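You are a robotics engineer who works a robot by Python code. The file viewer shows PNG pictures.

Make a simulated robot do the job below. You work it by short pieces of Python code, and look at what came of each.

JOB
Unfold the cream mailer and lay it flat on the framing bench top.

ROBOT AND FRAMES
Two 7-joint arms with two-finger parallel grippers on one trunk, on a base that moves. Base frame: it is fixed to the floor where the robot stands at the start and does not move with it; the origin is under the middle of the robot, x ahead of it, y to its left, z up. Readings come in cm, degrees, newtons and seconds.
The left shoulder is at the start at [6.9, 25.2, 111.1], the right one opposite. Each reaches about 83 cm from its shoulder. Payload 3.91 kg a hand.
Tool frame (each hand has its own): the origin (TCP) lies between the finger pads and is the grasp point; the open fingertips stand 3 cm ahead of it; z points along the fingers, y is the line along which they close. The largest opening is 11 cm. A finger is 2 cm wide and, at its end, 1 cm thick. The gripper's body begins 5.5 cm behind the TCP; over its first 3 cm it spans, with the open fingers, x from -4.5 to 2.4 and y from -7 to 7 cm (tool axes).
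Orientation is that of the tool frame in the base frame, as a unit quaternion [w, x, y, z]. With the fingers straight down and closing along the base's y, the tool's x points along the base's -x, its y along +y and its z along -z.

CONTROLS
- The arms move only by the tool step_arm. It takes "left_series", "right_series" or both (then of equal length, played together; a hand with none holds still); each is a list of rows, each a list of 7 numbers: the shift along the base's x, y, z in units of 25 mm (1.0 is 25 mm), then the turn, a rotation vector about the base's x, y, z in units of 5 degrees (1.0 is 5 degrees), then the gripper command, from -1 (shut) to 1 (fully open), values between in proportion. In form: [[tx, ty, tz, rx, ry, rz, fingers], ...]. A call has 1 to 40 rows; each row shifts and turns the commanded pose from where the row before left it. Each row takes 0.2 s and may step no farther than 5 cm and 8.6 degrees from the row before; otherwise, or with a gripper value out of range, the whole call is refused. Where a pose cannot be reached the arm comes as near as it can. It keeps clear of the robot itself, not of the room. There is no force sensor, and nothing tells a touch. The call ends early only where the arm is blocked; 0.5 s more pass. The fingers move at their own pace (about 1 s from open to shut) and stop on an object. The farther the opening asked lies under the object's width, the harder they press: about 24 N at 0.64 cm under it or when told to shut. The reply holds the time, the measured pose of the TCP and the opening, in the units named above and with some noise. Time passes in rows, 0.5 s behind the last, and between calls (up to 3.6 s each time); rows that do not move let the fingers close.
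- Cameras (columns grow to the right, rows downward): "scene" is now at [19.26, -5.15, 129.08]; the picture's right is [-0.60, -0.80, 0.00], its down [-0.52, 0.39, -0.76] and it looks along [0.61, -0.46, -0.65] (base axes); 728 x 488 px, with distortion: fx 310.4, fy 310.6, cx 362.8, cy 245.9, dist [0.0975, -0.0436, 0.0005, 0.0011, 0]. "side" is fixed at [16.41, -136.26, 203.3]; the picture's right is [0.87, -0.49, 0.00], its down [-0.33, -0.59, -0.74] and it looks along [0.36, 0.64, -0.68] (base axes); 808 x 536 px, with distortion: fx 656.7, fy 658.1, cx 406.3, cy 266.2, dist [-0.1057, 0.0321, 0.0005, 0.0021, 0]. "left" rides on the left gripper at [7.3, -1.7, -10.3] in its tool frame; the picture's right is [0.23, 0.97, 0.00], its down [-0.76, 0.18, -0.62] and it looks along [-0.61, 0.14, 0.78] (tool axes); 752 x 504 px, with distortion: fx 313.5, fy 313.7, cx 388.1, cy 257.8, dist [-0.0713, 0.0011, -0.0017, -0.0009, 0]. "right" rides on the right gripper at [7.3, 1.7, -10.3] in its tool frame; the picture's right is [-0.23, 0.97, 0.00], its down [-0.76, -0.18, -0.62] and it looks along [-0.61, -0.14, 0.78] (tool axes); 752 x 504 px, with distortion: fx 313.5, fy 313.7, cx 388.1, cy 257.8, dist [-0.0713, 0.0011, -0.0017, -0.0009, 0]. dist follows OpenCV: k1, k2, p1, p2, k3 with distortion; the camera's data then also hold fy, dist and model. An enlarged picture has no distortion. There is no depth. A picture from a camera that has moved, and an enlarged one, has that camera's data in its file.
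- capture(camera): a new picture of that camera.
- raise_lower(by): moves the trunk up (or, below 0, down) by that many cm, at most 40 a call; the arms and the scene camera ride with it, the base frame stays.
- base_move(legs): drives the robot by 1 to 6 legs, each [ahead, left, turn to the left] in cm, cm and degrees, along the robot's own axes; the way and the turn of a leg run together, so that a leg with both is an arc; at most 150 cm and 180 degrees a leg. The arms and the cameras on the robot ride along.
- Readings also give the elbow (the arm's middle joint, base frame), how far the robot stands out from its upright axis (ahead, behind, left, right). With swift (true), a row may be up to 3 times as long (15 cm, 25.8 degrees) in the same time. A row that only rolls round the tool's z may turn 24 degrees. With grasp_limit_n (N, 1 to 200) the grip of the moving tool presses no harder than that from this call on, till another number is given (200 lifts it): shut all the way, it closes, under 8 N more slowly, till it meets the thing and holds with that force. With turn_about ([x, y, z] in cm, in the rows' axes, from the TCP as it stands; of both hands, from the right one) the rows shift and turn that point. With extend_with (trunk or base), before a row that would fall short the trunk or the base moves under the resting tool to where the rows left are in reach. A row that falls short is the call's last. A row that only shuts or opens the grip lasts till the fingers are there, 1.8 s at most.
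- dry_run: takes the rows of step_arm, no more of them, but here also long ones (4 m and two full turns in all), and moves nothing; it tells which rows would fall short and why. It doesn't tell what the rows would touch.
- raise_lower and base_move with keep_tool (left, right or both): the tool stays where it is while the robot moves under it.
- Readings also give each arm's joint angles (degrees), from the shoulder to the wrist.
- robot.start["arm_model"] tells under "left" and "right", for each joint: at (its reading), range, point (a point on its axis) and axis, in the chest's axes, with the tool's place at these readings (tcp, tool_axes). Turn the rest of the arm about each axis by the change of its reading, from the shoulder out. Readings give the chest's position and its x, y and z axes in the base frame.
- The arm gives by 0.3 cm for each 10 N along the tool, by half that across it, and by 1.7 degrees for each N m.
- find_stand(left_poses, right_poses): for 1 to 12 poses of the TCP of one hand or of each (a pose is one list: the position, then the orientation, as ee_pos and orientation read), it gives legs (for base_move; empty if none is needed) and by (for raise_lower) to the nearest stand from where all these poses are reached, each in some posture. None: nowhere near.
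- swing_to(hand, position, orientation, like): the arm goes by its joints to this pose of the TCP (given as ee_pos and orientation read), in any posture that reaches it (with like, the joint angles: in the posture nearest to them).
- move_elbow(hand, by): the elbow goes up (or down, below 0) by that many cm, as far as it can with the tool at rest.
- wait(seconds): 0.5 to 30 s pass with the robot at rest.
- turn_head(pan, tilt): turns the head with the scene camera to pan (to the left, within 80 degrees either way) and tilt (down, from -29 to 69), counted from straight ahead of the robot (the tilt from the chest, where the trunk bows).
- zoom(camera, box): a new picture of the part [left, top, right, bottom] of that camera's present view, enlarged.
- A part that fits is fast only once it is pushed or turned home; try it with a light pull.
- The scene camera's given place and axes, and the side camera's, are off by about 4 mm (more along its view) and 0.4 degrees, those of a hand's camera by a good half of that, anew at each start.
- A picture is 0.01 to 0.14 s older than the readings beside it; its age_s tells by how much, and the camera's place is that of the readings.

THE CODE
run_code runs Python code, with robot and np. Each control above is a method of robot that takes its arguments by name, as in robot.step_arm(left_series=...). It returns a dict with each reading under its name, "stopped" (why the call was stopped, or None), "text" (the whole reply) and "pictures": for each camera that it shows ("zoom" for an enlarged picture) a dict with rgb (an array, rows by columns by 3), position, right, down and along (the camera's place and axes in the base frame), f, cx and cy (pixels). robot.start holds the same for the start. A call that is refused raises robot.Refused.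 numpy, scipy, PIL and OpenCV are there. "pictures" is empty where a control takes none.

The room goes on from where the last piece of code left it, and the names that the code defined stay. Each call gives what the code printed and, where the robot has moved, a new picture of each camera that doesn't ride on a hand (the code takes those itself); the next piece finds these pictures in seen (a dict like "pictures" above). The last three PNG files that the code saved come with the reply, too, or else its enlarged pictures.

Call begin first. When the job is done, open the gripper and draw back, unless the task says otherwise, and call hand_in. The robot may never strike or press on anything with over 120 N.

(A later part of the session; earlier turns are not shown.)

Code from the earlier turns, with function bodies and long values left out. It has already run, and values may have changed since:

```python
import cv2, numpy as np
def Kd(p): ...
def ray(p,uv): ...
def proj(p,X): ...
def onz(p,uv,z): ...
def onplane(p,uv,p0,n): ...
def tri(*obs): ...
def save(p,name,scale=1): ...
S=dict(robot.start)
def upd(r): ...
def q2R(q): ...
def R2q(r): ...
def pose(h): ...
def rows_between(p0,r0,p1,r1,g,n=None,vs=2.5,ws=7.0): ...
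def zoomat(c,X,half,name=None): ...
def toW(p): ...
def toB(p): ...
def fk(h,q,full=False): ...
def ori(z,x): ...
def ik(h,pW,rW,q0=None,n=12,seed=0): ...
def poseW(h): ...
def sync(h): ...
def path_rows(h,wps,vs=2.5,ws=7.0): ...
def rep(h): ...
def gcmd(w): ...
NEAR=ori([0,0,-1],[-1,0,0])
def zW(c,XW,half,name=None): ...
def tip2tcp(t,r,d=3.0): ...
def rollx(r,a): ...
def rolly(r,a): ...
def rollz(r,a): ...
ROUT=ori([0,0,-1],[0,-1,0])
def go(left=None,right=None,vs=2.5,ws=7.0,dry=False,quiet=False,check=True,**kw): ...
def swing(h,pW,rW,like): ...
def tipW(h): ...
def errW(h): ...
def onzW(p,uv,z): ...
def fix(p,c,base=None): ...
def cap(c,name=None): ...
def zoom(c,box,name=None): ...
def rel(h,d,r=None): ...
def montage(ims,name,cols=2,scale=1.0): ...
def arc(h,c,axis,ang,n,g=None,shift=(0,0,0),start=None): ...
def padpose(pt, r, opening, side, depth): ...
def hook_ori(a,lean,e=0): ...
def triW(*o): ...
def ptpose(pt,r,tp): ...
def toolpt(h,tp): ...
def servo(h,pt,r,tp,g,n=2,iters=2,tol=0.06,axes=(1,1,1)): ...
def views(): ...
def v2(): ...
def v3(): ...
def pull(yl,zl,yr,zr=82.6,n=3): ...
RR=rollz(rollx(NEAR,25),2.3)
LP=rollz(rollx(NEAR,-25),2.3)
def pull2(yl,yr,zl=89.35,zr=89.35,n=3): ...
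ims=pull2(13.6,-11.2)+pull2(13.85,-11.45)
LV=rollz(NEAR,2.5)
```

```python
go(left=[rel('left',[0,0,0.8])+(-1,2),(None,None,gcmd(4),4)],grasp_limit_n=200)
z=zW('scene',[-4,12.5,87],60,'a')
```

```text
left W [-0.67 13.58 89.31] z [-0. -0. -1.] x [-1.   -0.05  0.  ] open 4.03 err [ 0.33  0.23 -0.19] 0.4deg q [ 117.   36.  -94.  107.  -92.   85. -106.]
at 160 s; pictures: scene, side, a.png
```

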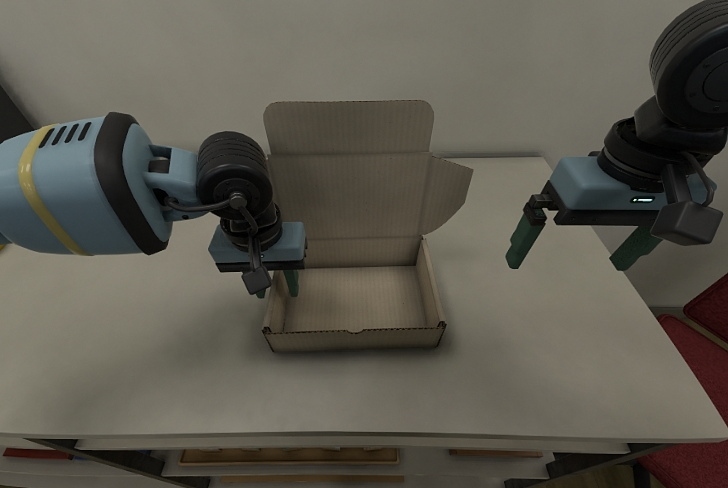

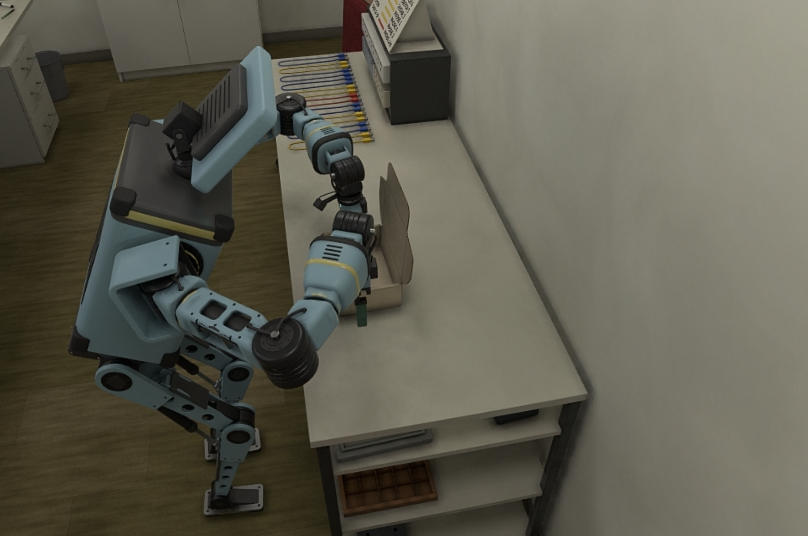

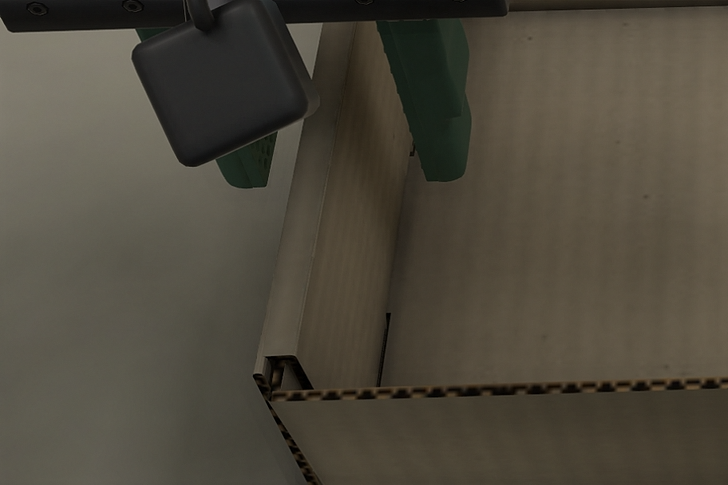

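```python
LP=rollz(rollx(NEAR,-8),2.5); RR=rollz(rollx(NEAR,-15),2.5)
go(left=[(tip2tcp([-1,13.35,92],LV),LV,gcmd(4)),(padpose([-0.9,12.0,94],LP,11,-1,1.8),LP,1),(padpose([-0.9,12.0,89.4],LP,11,-1,1.8),LP,1)],vs=1.5)
FT=[0,5.9,3]   # left finger tip of the right hand
go(right=[(ptpose([-0.3,3,96],RR,FT),RR,1)])
go(right=[(ptpose([-0.3,2.8,83.2],RR,FT),RR,1)],vs=1.5)
print(toolpt('right',FT),toolpt('right',[0,-6.5,2.5]),toolpt('right',[0,-7.1,0.6]),toolpt('right',[0,-7.5,-3]))
pr=cap('right','r'); zs=zW('scene',[0,1,86],115,'b')
```

```text
left W [-1.02 17.59 89.88] z [ 0.   -0.14 -0.99] x [-1.   -0.05  0.  ] open 11.01 err [ 0.13 -0.02  0.06] 0.3deg q [ 117.   46.  -91.  111.  -89.   81. -113.]
right W [ -0.2   -1.85 100.58] z [ 0.01 -0.26 -0.97] x [-1.   -0.05 -0.  ] open 10.97 err [-0.11  0.06  0.16] 0.2deg q [ 134.    7.  -95.   86.  101. -102.   75.]
right W [-0.11 -2.23 87.66] z [ 0.01 -0.26 -0.97] x [-1.   -0.05 -0.  ] open 10.97 err [-0.02 -0.11  0.04] 0.2deg q [ 124.    6. -104.   87.   92.  -92.   78.]
[-0.33  2.7  83.24] [ 0.21 -9.14 86.92] [ 0.21 -9.23 88.91] [ 0.18 -8.69 92.49]
at 167 s; pictures: scene, side, r.png, b.png
```

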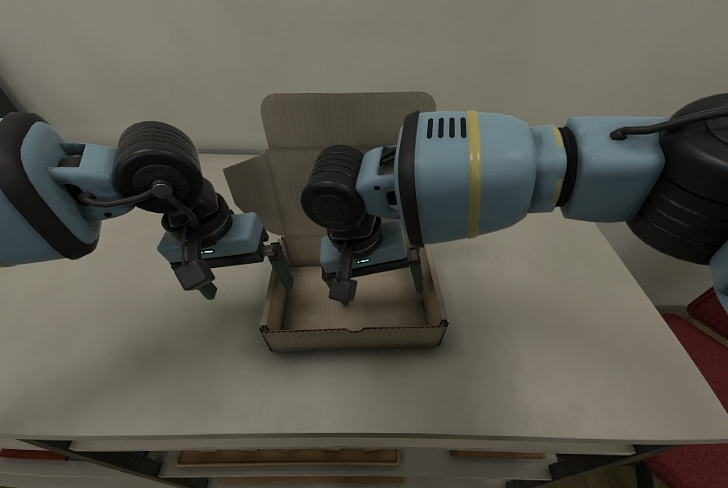

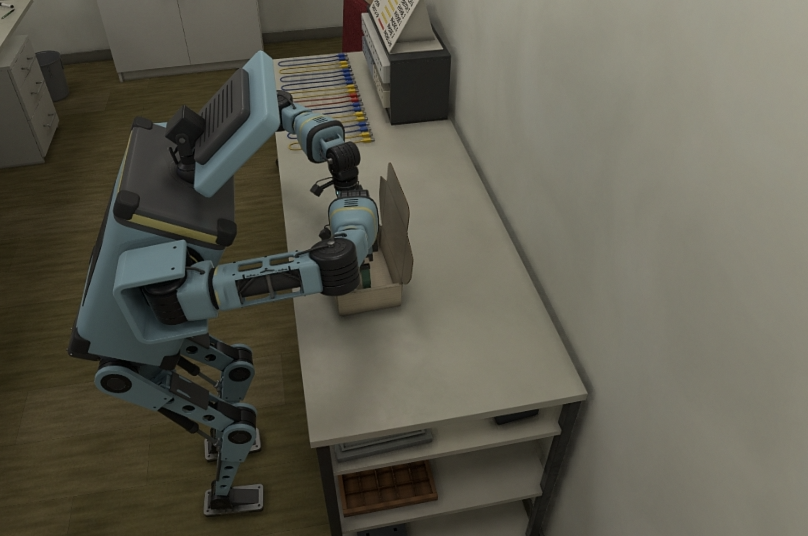

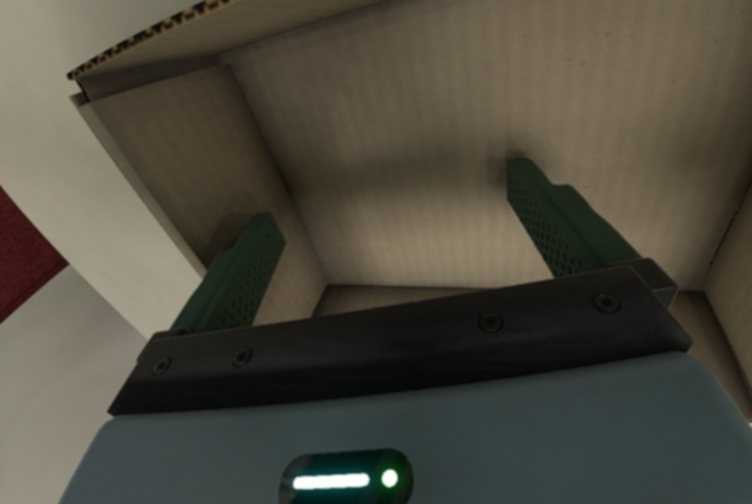

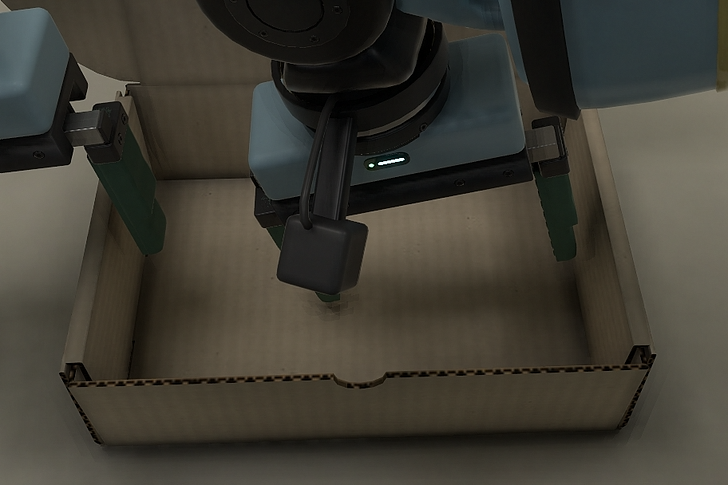

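```python
def st(yl,zl,yr,zr,n=3):
    go(right=[(ptpose([-0.3,yr,zr],RR,FT),RR,1,n)],left=[(padpose([-0.9,yl,zl],LP,11,-1,1.8),LP,1,n)],quiet=True)
    print('L',toolpt('left',[0,-5.5,1.2]),errW('left'),S['left_opening'],'R',toolpt('right',FT),errW('right'),S['right_opening'])
    return [zW('scene',[-4,12.5,87],60)]
ims=st(13.05,89.4,1.7,82.7)+st(13.3,89.4,1.45,82.0)+st(13.5,89.8,1.1,81.2)+st(13.7,90.3,1.0,80.8)
montage(ims,'a')
```

```text
L [-0.67 13.08 89.26] [ 0.21  0.03 -0.15] 11.01 R [-0.34  1.87 82.89] [-0.02  0.15  0.18] 10.88
L [-0.73 13.1  89.29] [ 0.17 -0.2  -0.14] 11.01 R [-0.4   1.78 82.5 ] [-0.08  0.37  0.55] 10.87
L [-0.69 13.14 89.28] [ 0.22 -0.36 -0.49] 11.02 R [-0.52  1.72 82.42] [-0.2   0.59  1.2 ] 10.83
L [-0.89 13.23 90.05] [ 0.02 -0.47 -0.22] 11.02 R [-0.57  1.87 82.29] [-0.23  0.82  1.44] 10.78
at 171 s; pictures: scene, side, a.png
```

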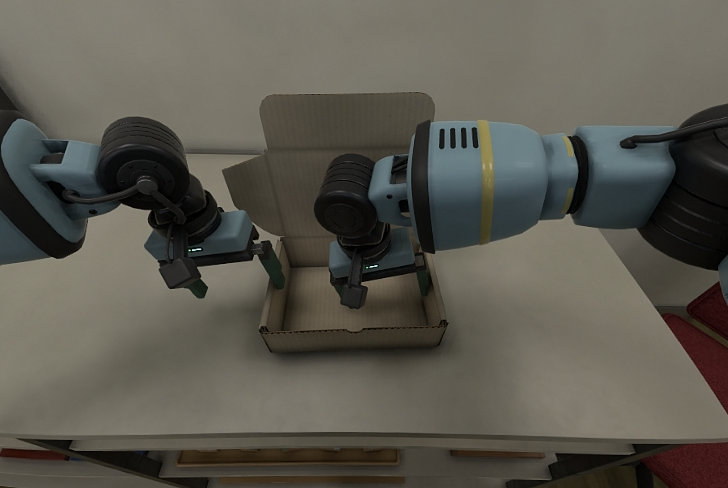

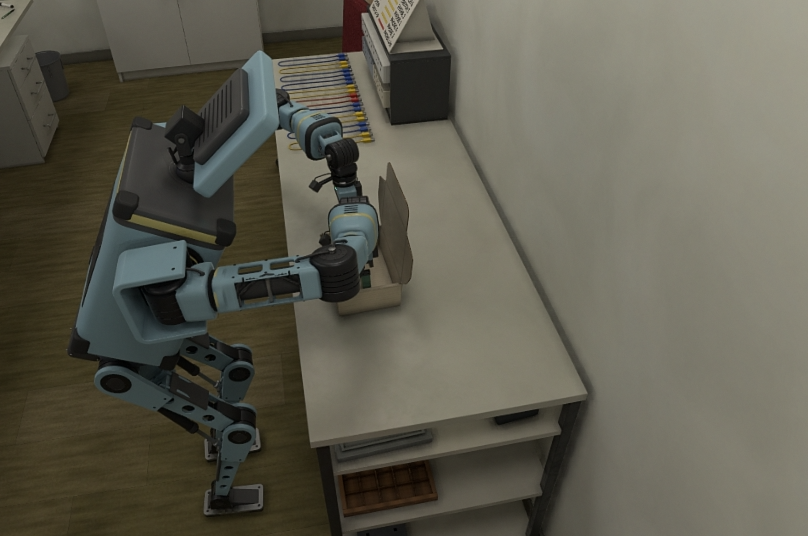

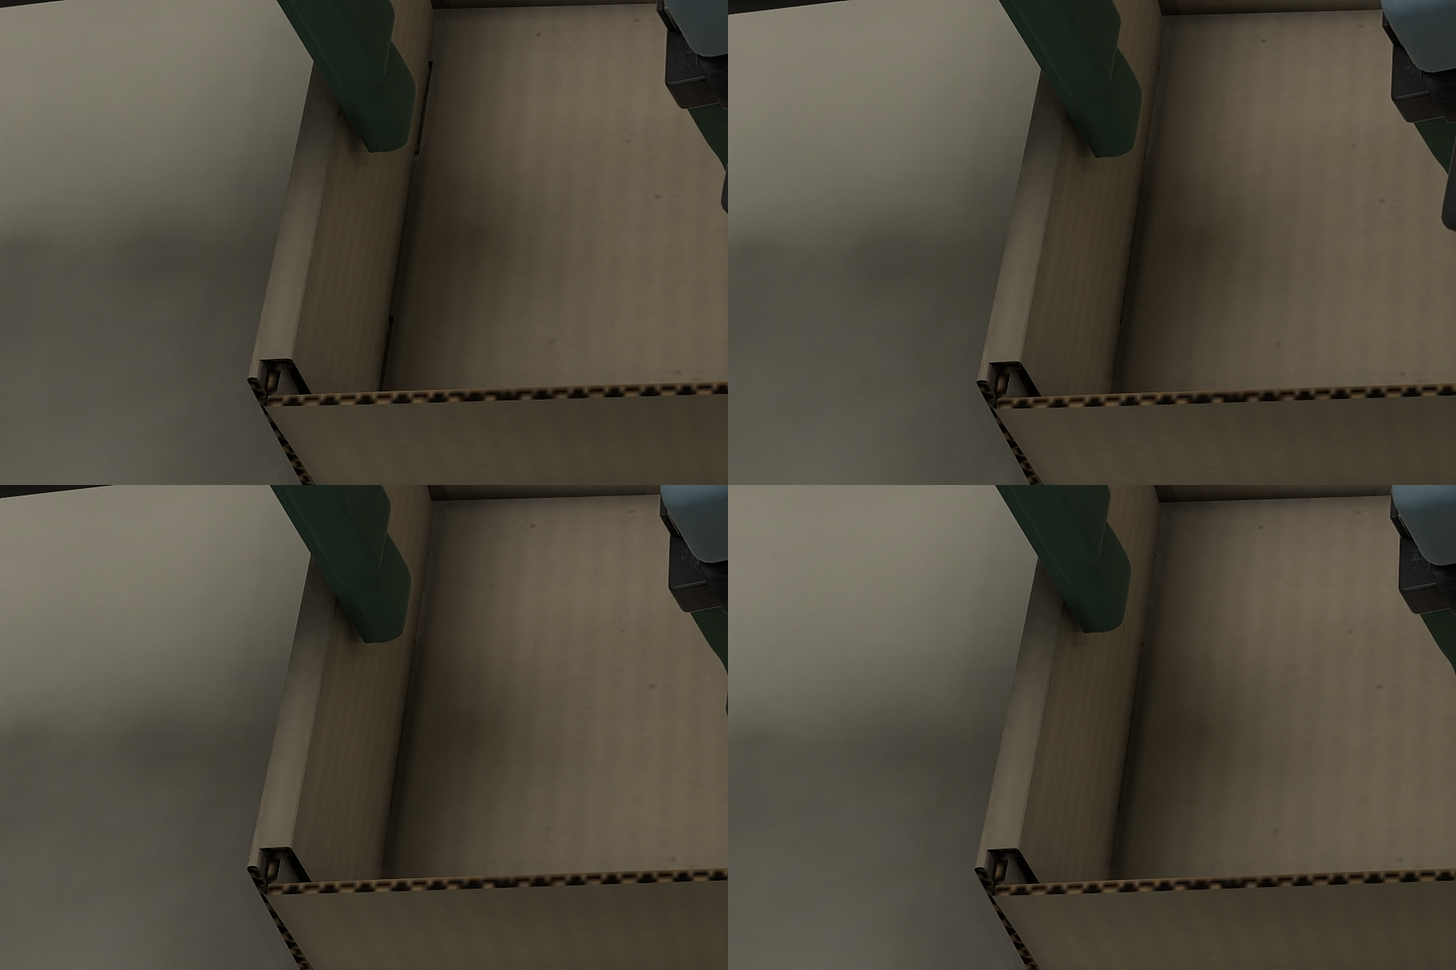

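```python
ims=st(13.75,90.5,1.0,80.8,2)+st(13.8,90.7,1.0,80.8,2)+st(13.85,90.9,1.0,80.8,2)
montage(ims,'a')
```

```text
L [-0.85 13.17 90.  ] [ 0.06 -0.58 -0.47] 11.02 R [-0.54  1.87 82.29] [-0.23  0.81  1.42] 10.78
L [-0.89 13.39 90.27] [ 0.02 -0.41 -0.43] 11.02 R [-0.55  1.88 82.29] [-0.23  0.82  1.42] 10.78
L [-0.83 13.4  90.46] [ 0.1  -0.45 -0.44] 11.02 R [-0.54  1.88 82.29] [-0.22  0.82  1.42] 10.78
at 173 s; pictures: scene, side, a.png
```

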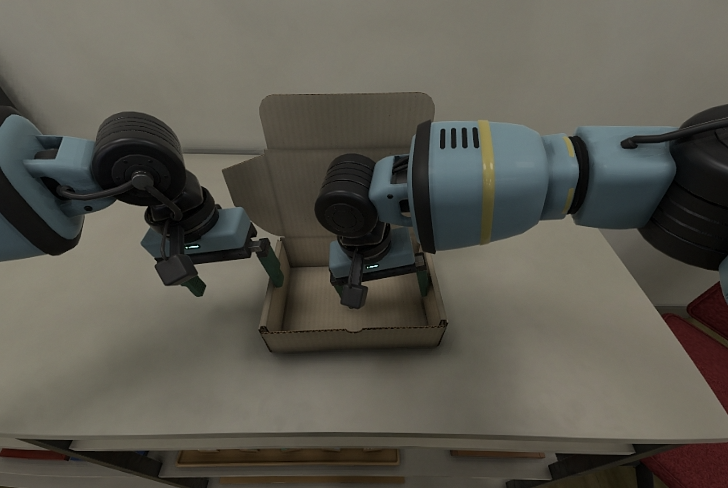

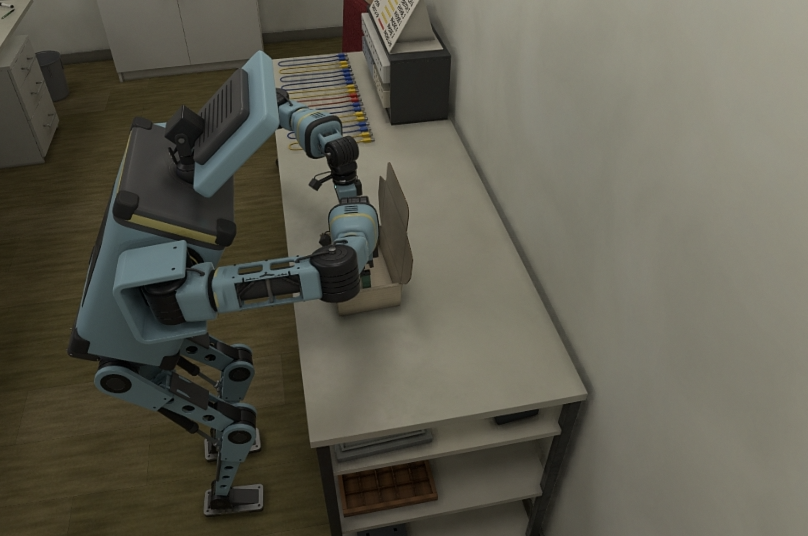

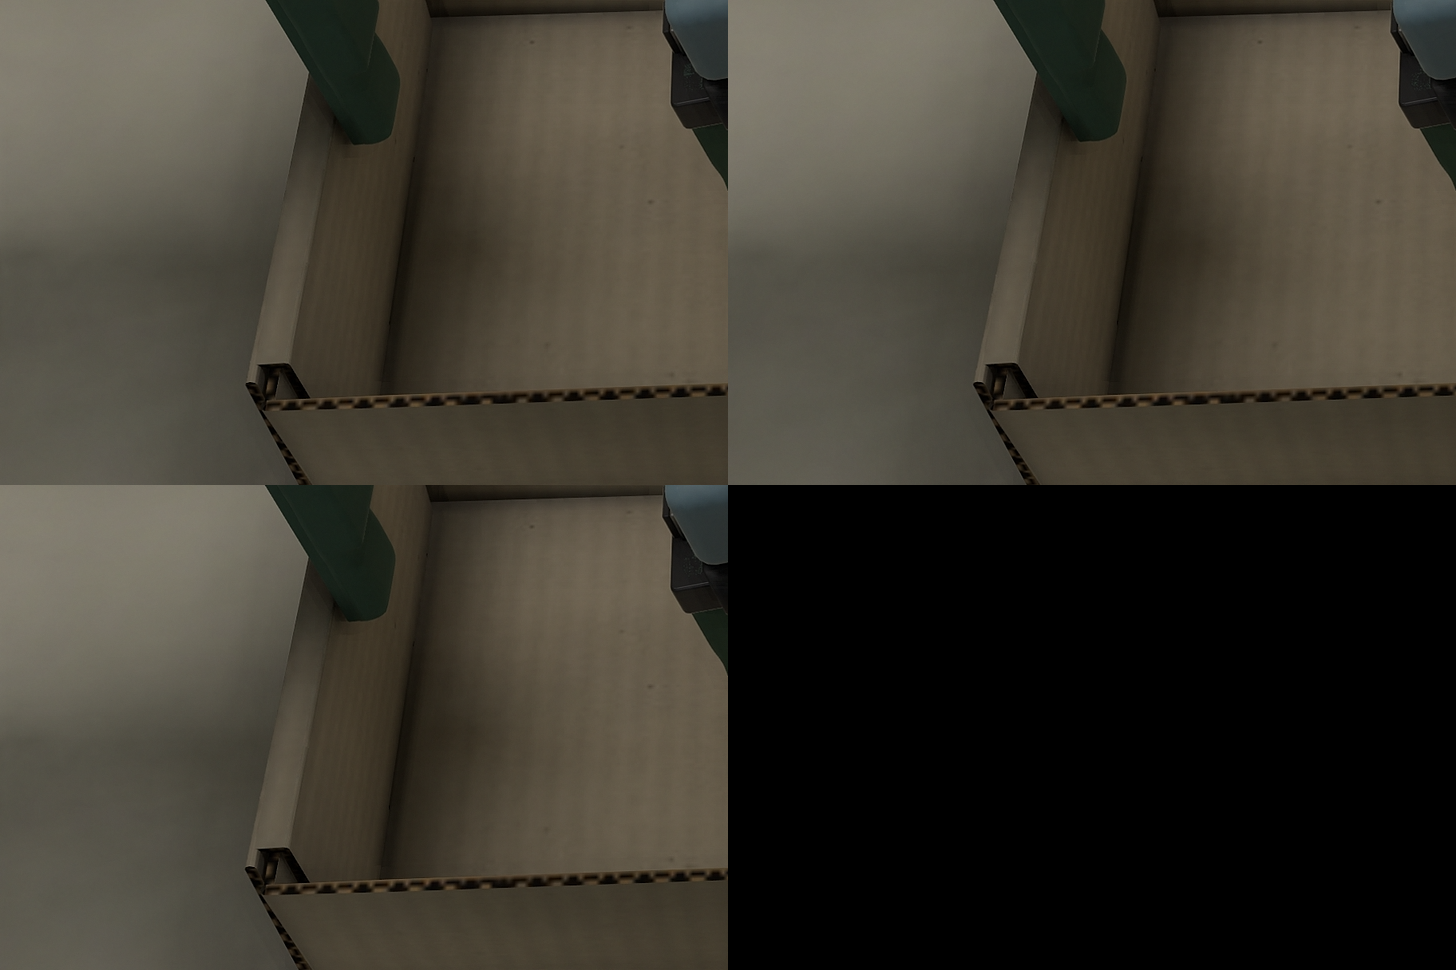

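```python
st(12.9,90.5,1.7,82.0,4); st(12.4,90.5,1.7,82.0,2)
LP=rollz(rollx(NEAR,-4.5),2.5)
st(12.6,89.0,1.7,82.0,4); st(13.1,89.0,1.5,81.8,2)
ims=st(13.8,89.3,0.9,81.0)+st(14.15,89.9,0.7,80.6)+st(14.25,90.4,0.7,80.6)+st(14.35,90.9,0.7,80.6)
montage(ims,'a')
```

```text
L [-0.6  13.04 90.65] [0.29 0.14 0.14] 11.01 R [-0.52  1.91 82.35] [-0.2   0.14  0.27] 10.73
L [-0.6  12.63 90.6 ] [0.29 0.23 0.09] 11.01 R [-0.51  1.92 82.34] [-0.19  0.14  0.26] 10.73
L [-0.7  12.67 89.11] [0.18 0.07 0.09] 11.01 R [-0.51  1.92 82.34] [-0.19  0.14  0.26] 10.73
L [-0.79 12.98 88.98] [ 0.12 -0.11 -0.06] 11.01 R [-0.52  1.85 82.37] [-0.2   0.27  0.49] 10.83
L [-0.88 13.13 88.96] [ 0.03 -0.66 -0.38] 11.02 R [-0.59  1.9  82.33] [-0.26  0.93  1.25] 10.9
L [-0.81 13.31 89.2 ] [ 0.09 -0.84 -0.65] 11.02 R [-0.58  2.04 82.43] [-0.22  1.2   1.66] 10.91
L [-0.88 13.4  89.5 ] [ 0.02 -0.86 -0.83] 11.02 R [-0.62  2.24 82.62] [-0.27  1.33  1.77] 10.91
L [-0.72 13.43 89.95] [ 0.19 -0.93 -0.87] 11.02 R [-0.5   2.5  82.76] [-0.17  1.55  1.87] 10.9
at 180 s; pictures: scene, side, a.png
```

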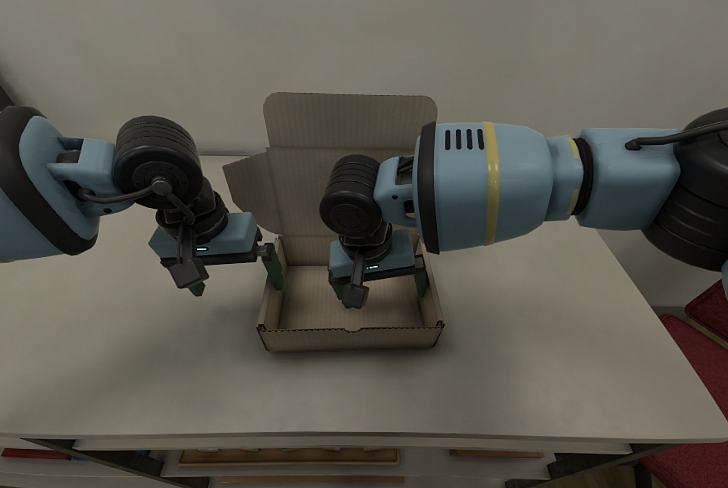

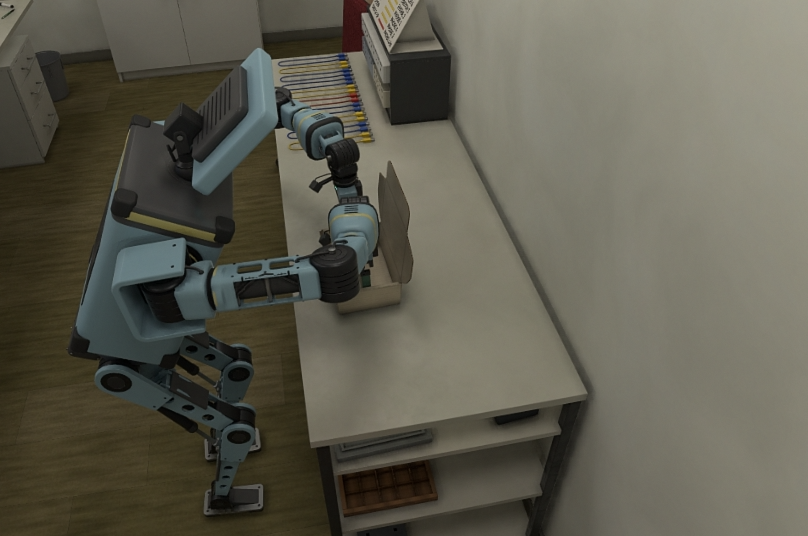

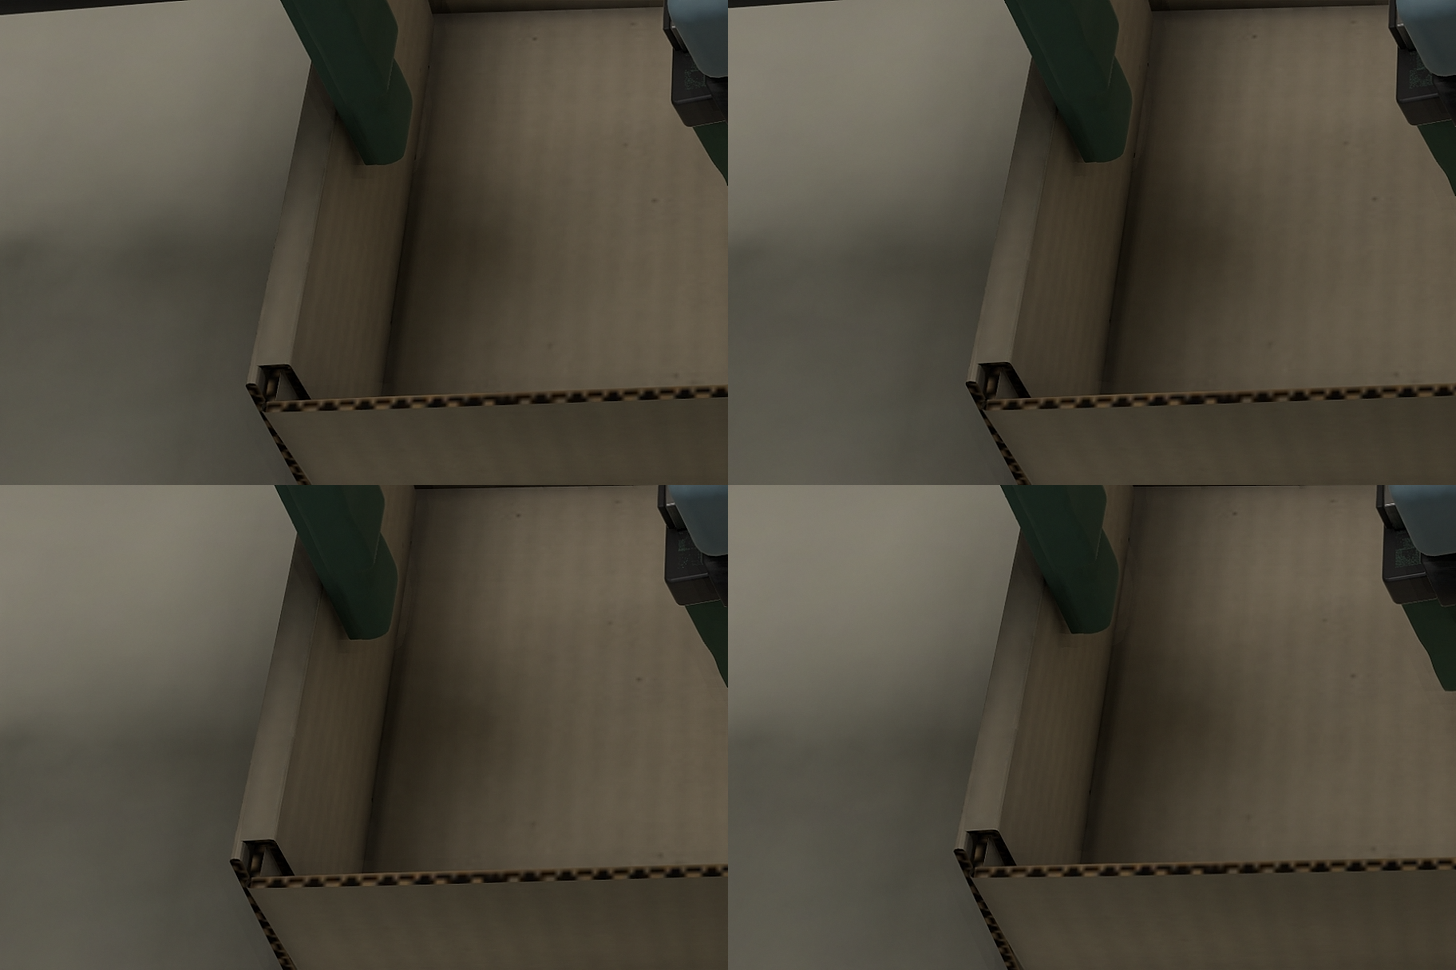

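```python
st(13.9,89.3,1.0,81.0,4); st(13.1,88.9,1.8,82.2,4); st(12.3,89.0,2.8,83.2,3)
go(right=[(ptpose([-0.3,3,96],RR,FT),RR,1),([-4,-20,101],NEAR,1)],left=[(padpose([-0.9,12.2,95],LP,11,-1,1.8),LP,1),([-4,24,101],NEAR,1)],quiet=True)
zs=zW('scene',[0,1,86],115,'a')
```

```text
L [-0.79 13.4  89.05] [ 0.13 -0.5  -0.24] 11.02 R [-0.54  2.24 82.34] [-0.24  1.11  1.2 ] 10.81
L [-0.42 13.16 89.09] [0.48 0.07 0.16] 11.01 R [-0.37  1.98 82.5 ] [-0.09  0.11  0.23] 10.75
L [-0.63 12.59 89.01] [ 0.26  0.29 -0.01] 11.01 R [-0.33  2.8  83.39] [-0.06  0.01  0.21] 10.98
at 187 s; pictures: scene, side, a.png
```

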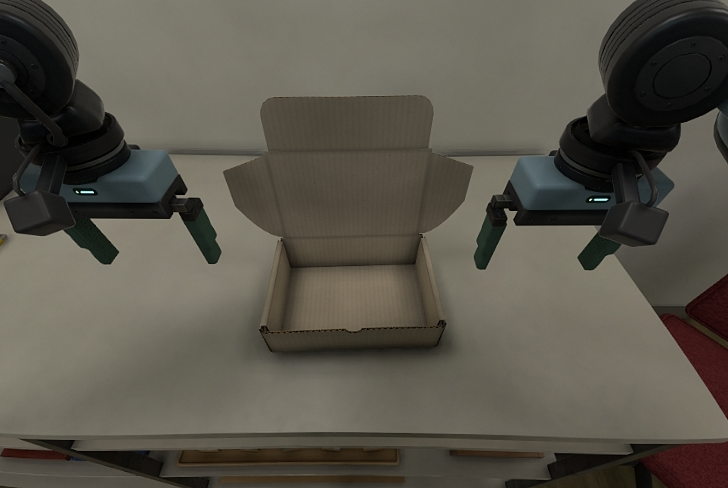

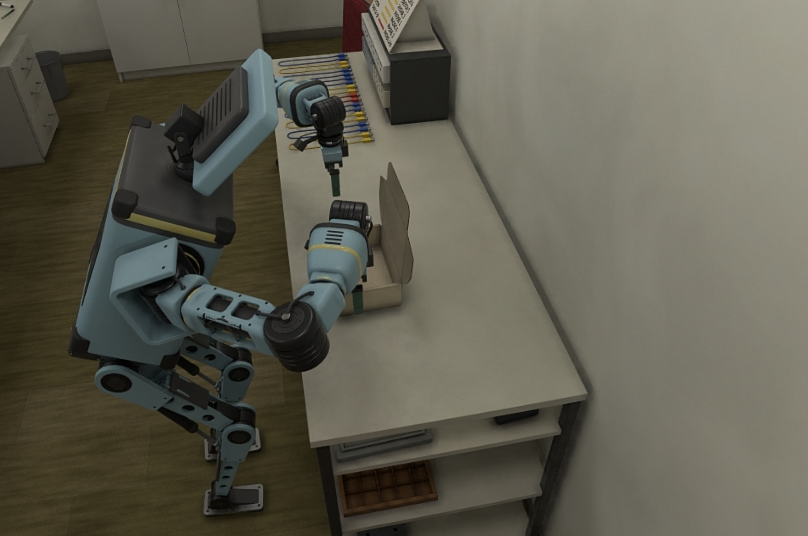

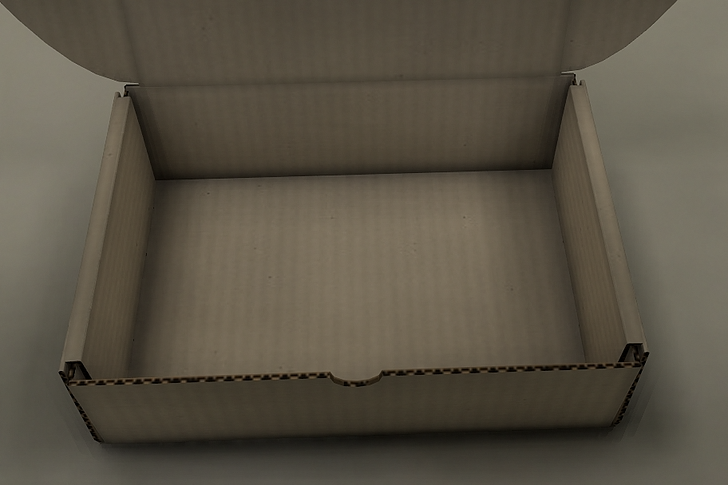

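```python
C=[onzW(zs,uv,89.45) for uv in [(84,361),(133,98),(627,344),(571,86)]]; print(np.array(C))
LV=rollz(NEAR,3); LP=rollz(rollx(NEAR,-7),3)
RH=rollz(rollx(ROUT,8),3)
go(right=[([-3,-8,100],RH,-1),(tip2tcp([-0.3,-1,93],RH),RH,-1),(tip2tcp([-0.3,-1,83.2],RH),RH,-1),(tip2tcp([-0.3,-1,81.9],RH),RH,-1,3)],quiet=True)
go(left=[(tip2tcp([-1,13.6,93],LV),LV,gcmd(4)),(tip2tcp([-1,13.6,87],LV),LV,gcmd(4))],quiet=True)
go(left=[(None,None,-1,6)],grasp_limit_n=8)
go(left=[(None,None,gcmd(3),4),(tip2tcp([-1,13.55,88.0],LP),LP,gcmd(3),3)],quiet=True)
ims=[zW('scene',[-4,12.5,87],60)]
for N in (2,4,8):
    go(left=[(tip2tcp([-1,13.55,88.0],LP),LP,gcmd(3),3)],quiet=True)
    go(left=[(None,None,-1,1)],grasp_limit_n=N,quiet=True); upd(robot.wait(seconds=1.5))
    go(left=[rel('left',[0,0.08,0.7])+(-1,4)],quiet=True); print(N,tipW('left'),errW('left'),S['left_opening'],errW('right'))
    ims+=[zW('scene',[-4,12.5,87],60)]
    go(left=[(None,None,gcmd(3),4)],quiet=True)
montage(ims,'a')
```

```text
[[ -8.27  12.85  89.45]
 [  7.04  13.46  89.45]
 [ -7.34 -10.47  89.45]
 [  8.05  -9.9   89.45]]
left W [-0.92 13.72 90.11] z [ 0.01 -0.01 -1.  ] x [-1.   -0.05 -0.  ] open 0.89 err [0.08 0.12 0.11] 0.5deg q [ 118.   36.  -92.  108.  -92.   87. -105.]
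2 [-0.63 13.74 88.38] [ 0.37  0.12 -0.32] 1.07 [-0.05  0.2   0.69]
4 [-0.72 13.68 88.41] [ 0.27  0.06 -0.29] 1.07 [0.12 0.2  0.62]
8 [-0.56 13.68 88.49] [ 0.43  0.04 -0.21] 1.09 [0.11 0.27 0.68]
at 220 s; pictures: scene, side, a.png
```

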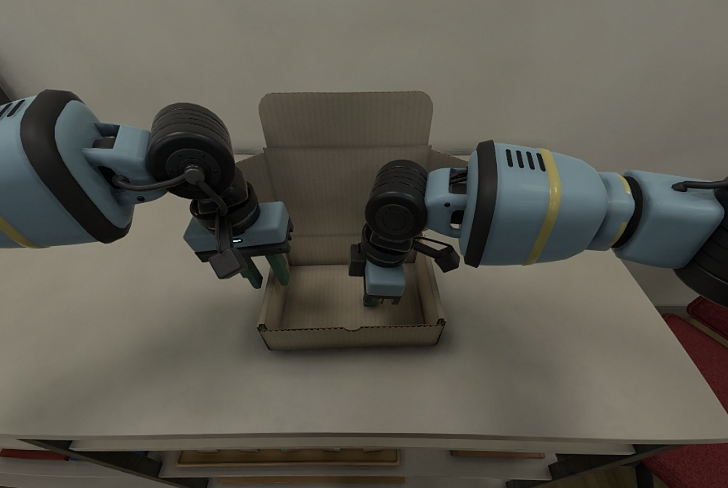

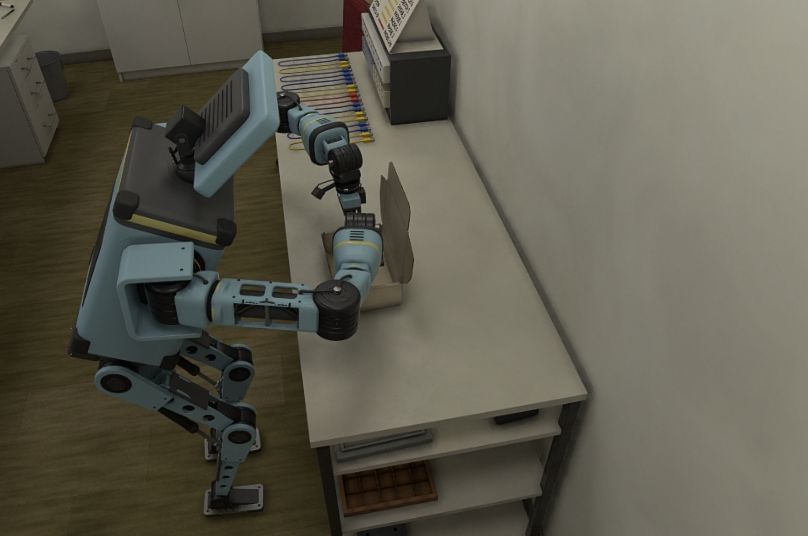

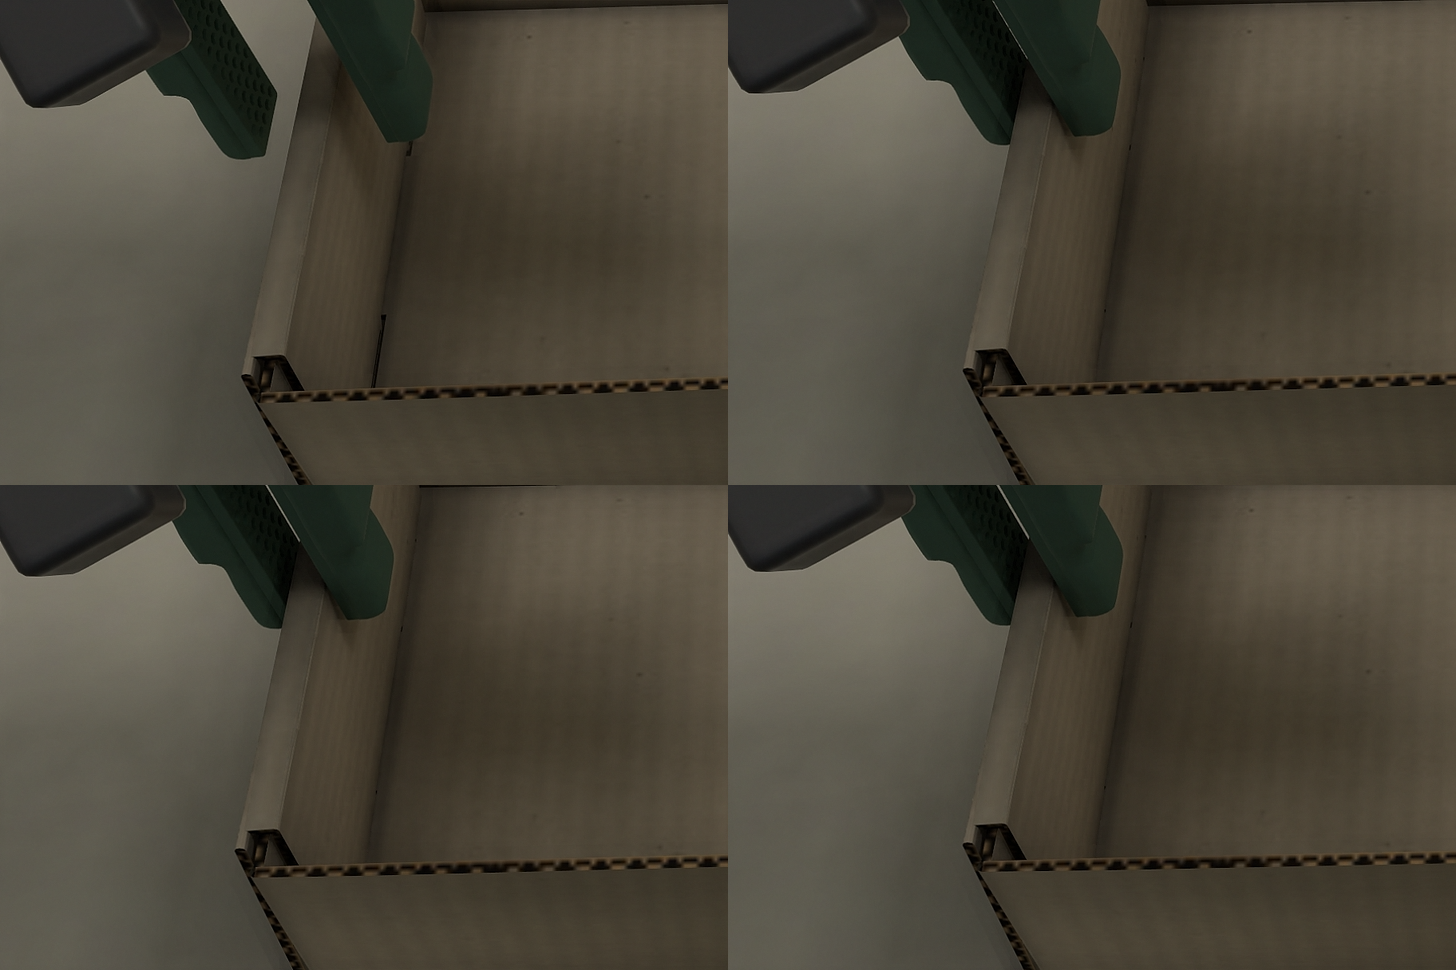

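```python
go(left=[(tip2tcp([-1,13.8,93],LP),LP,gcmd(3)),([-4,24,101],NEAR,1)],grasp_limit_n=200,quiet=True)
go(right=[(tip2tcp([-0.3,-1,83],RH),RH,-1,2),(tip2tcp([-0.3,-1,82.0],RH),RH,-1,4)],quiet=True); print('floor',tipW('right'),errW('right'))
go(right=[(tip2tcp([-0.3,-1,93],RH),RH,-1),(tip2tcp([-3,-20,93],RH),RH,-1),(tip2tcp([-3,-20,83],RH),RH,-1),(tip2tcp([-3,-20,81.7],RH),RH,-1,4)],quiet=True); print('bench',tipW('right'),errW('right'))
go(right=[(tip2tcp([-3,-20,95],RH),RH,-1)],quiet=True)
```

```text
floor [-0.38 -0.94 82.38] [-0.09  0.06  0.38]
bench [ -2.87 -19.79  82.12] [0.12 0.2  0.42]
at 229 s; pictures: scene, side
```

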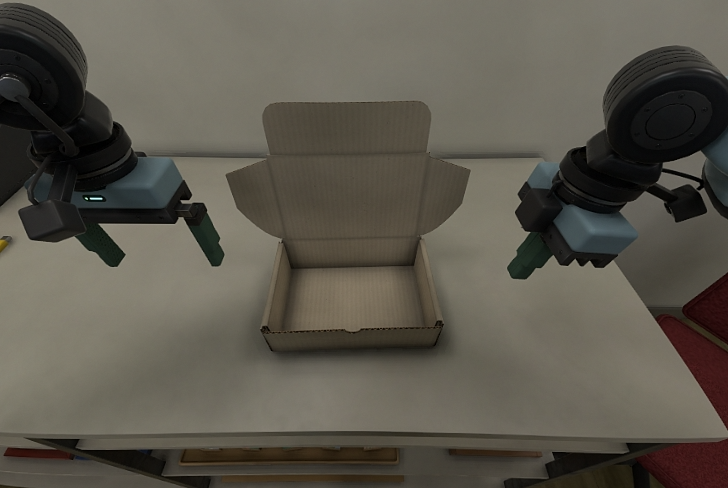

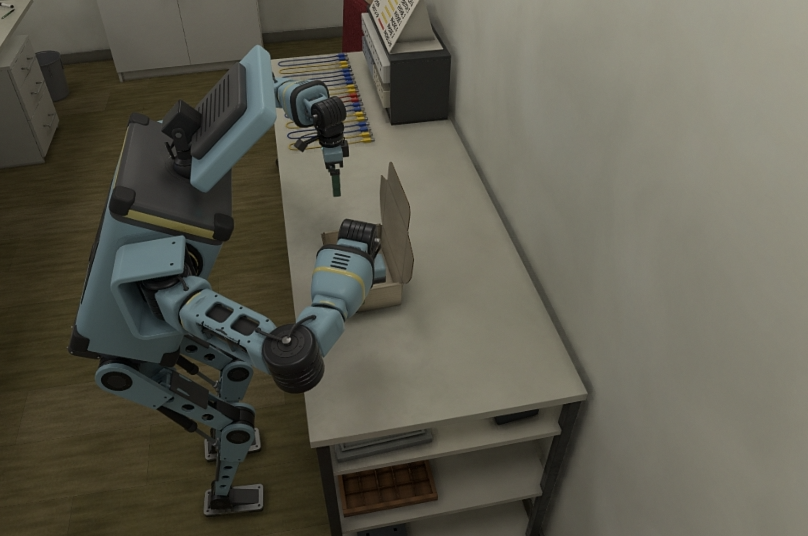

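```python
zoom('side',[0,0,135,90],'a')
upd(robot.turn_head(pan=75,tilt=15)); p1=cap('scene','b')
upd(robot.turn_head(pan=-75,tilt=15)); p2=cap('scene','c')
upd(robot.turn_head(pan=0,tilt=48))
```

```text
at 236 s; pictures: scene, side, a.png, b.png, c.png
```

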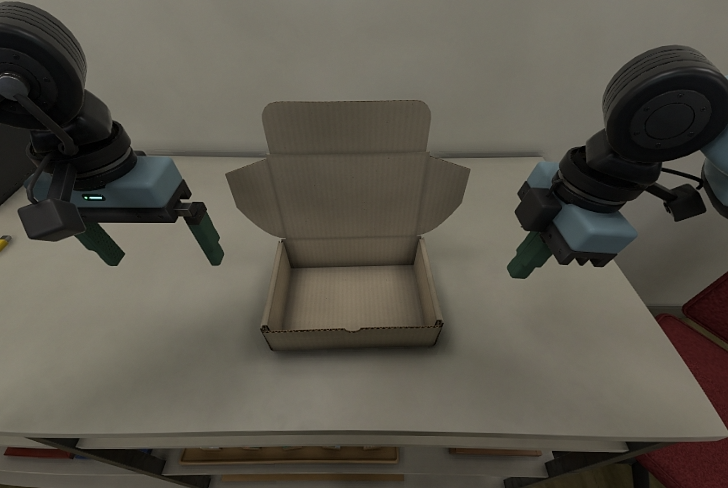

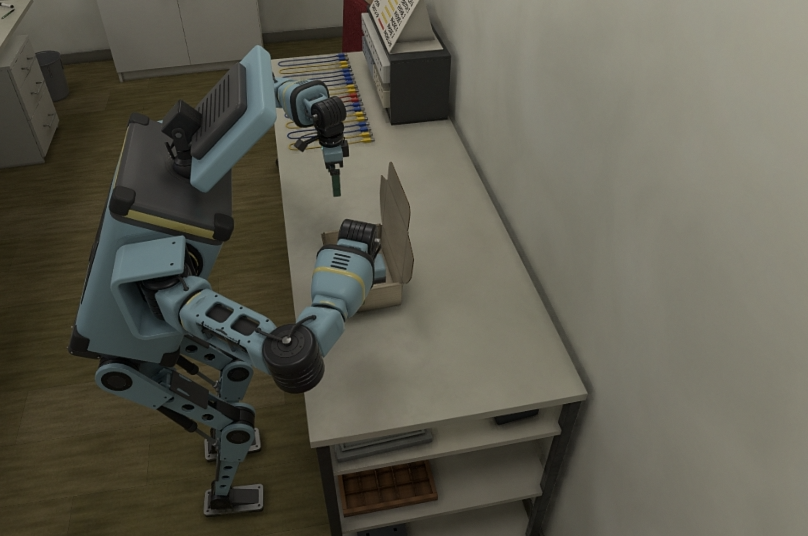

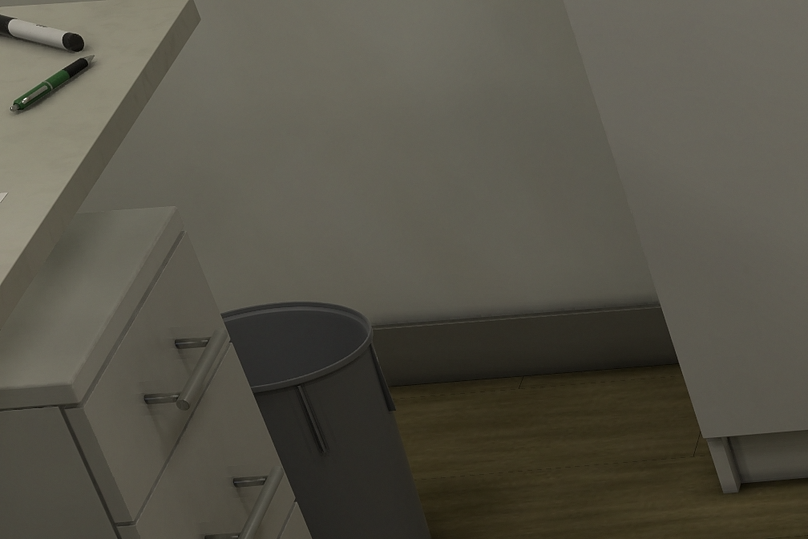

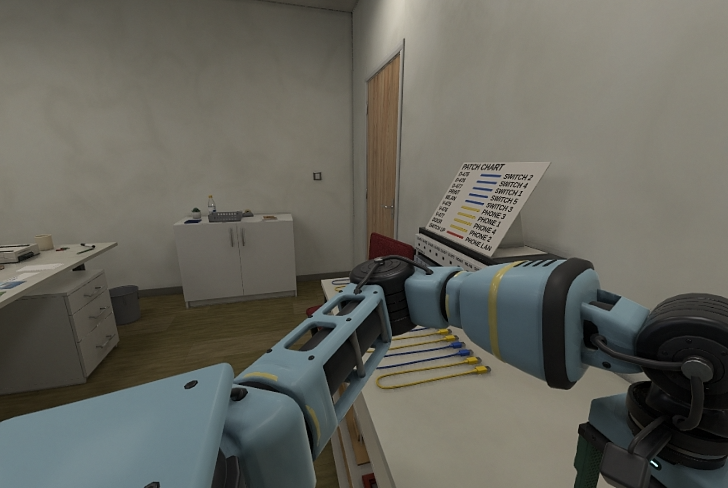

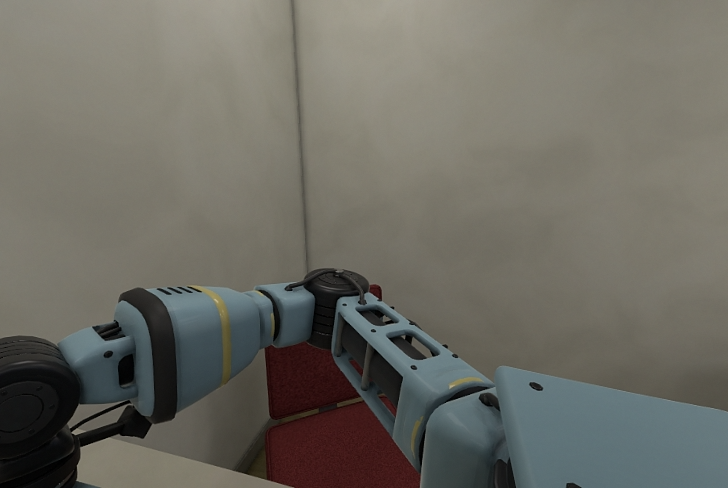

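```python
go(left=[([-10,26,106],NEAR,1)],right=[([-10,-26,106],ROUT,-1)],quiet=True)
r=upd(robot.base_move(legs=[[-65,25,0]])); print(r['stopped'],r['robot x, y, heading'])
upd(robot.turn_head(pan=0,tilt=45))
p=cap('scene')
zoom('scene',[180,190,420,350],'a'); zoom('scene',[360,190,600,350],'b')
```

```text
None [-32.5, 37.94, -18.7]
at 242 s; pictures: scene, side, a.png, b.png
```

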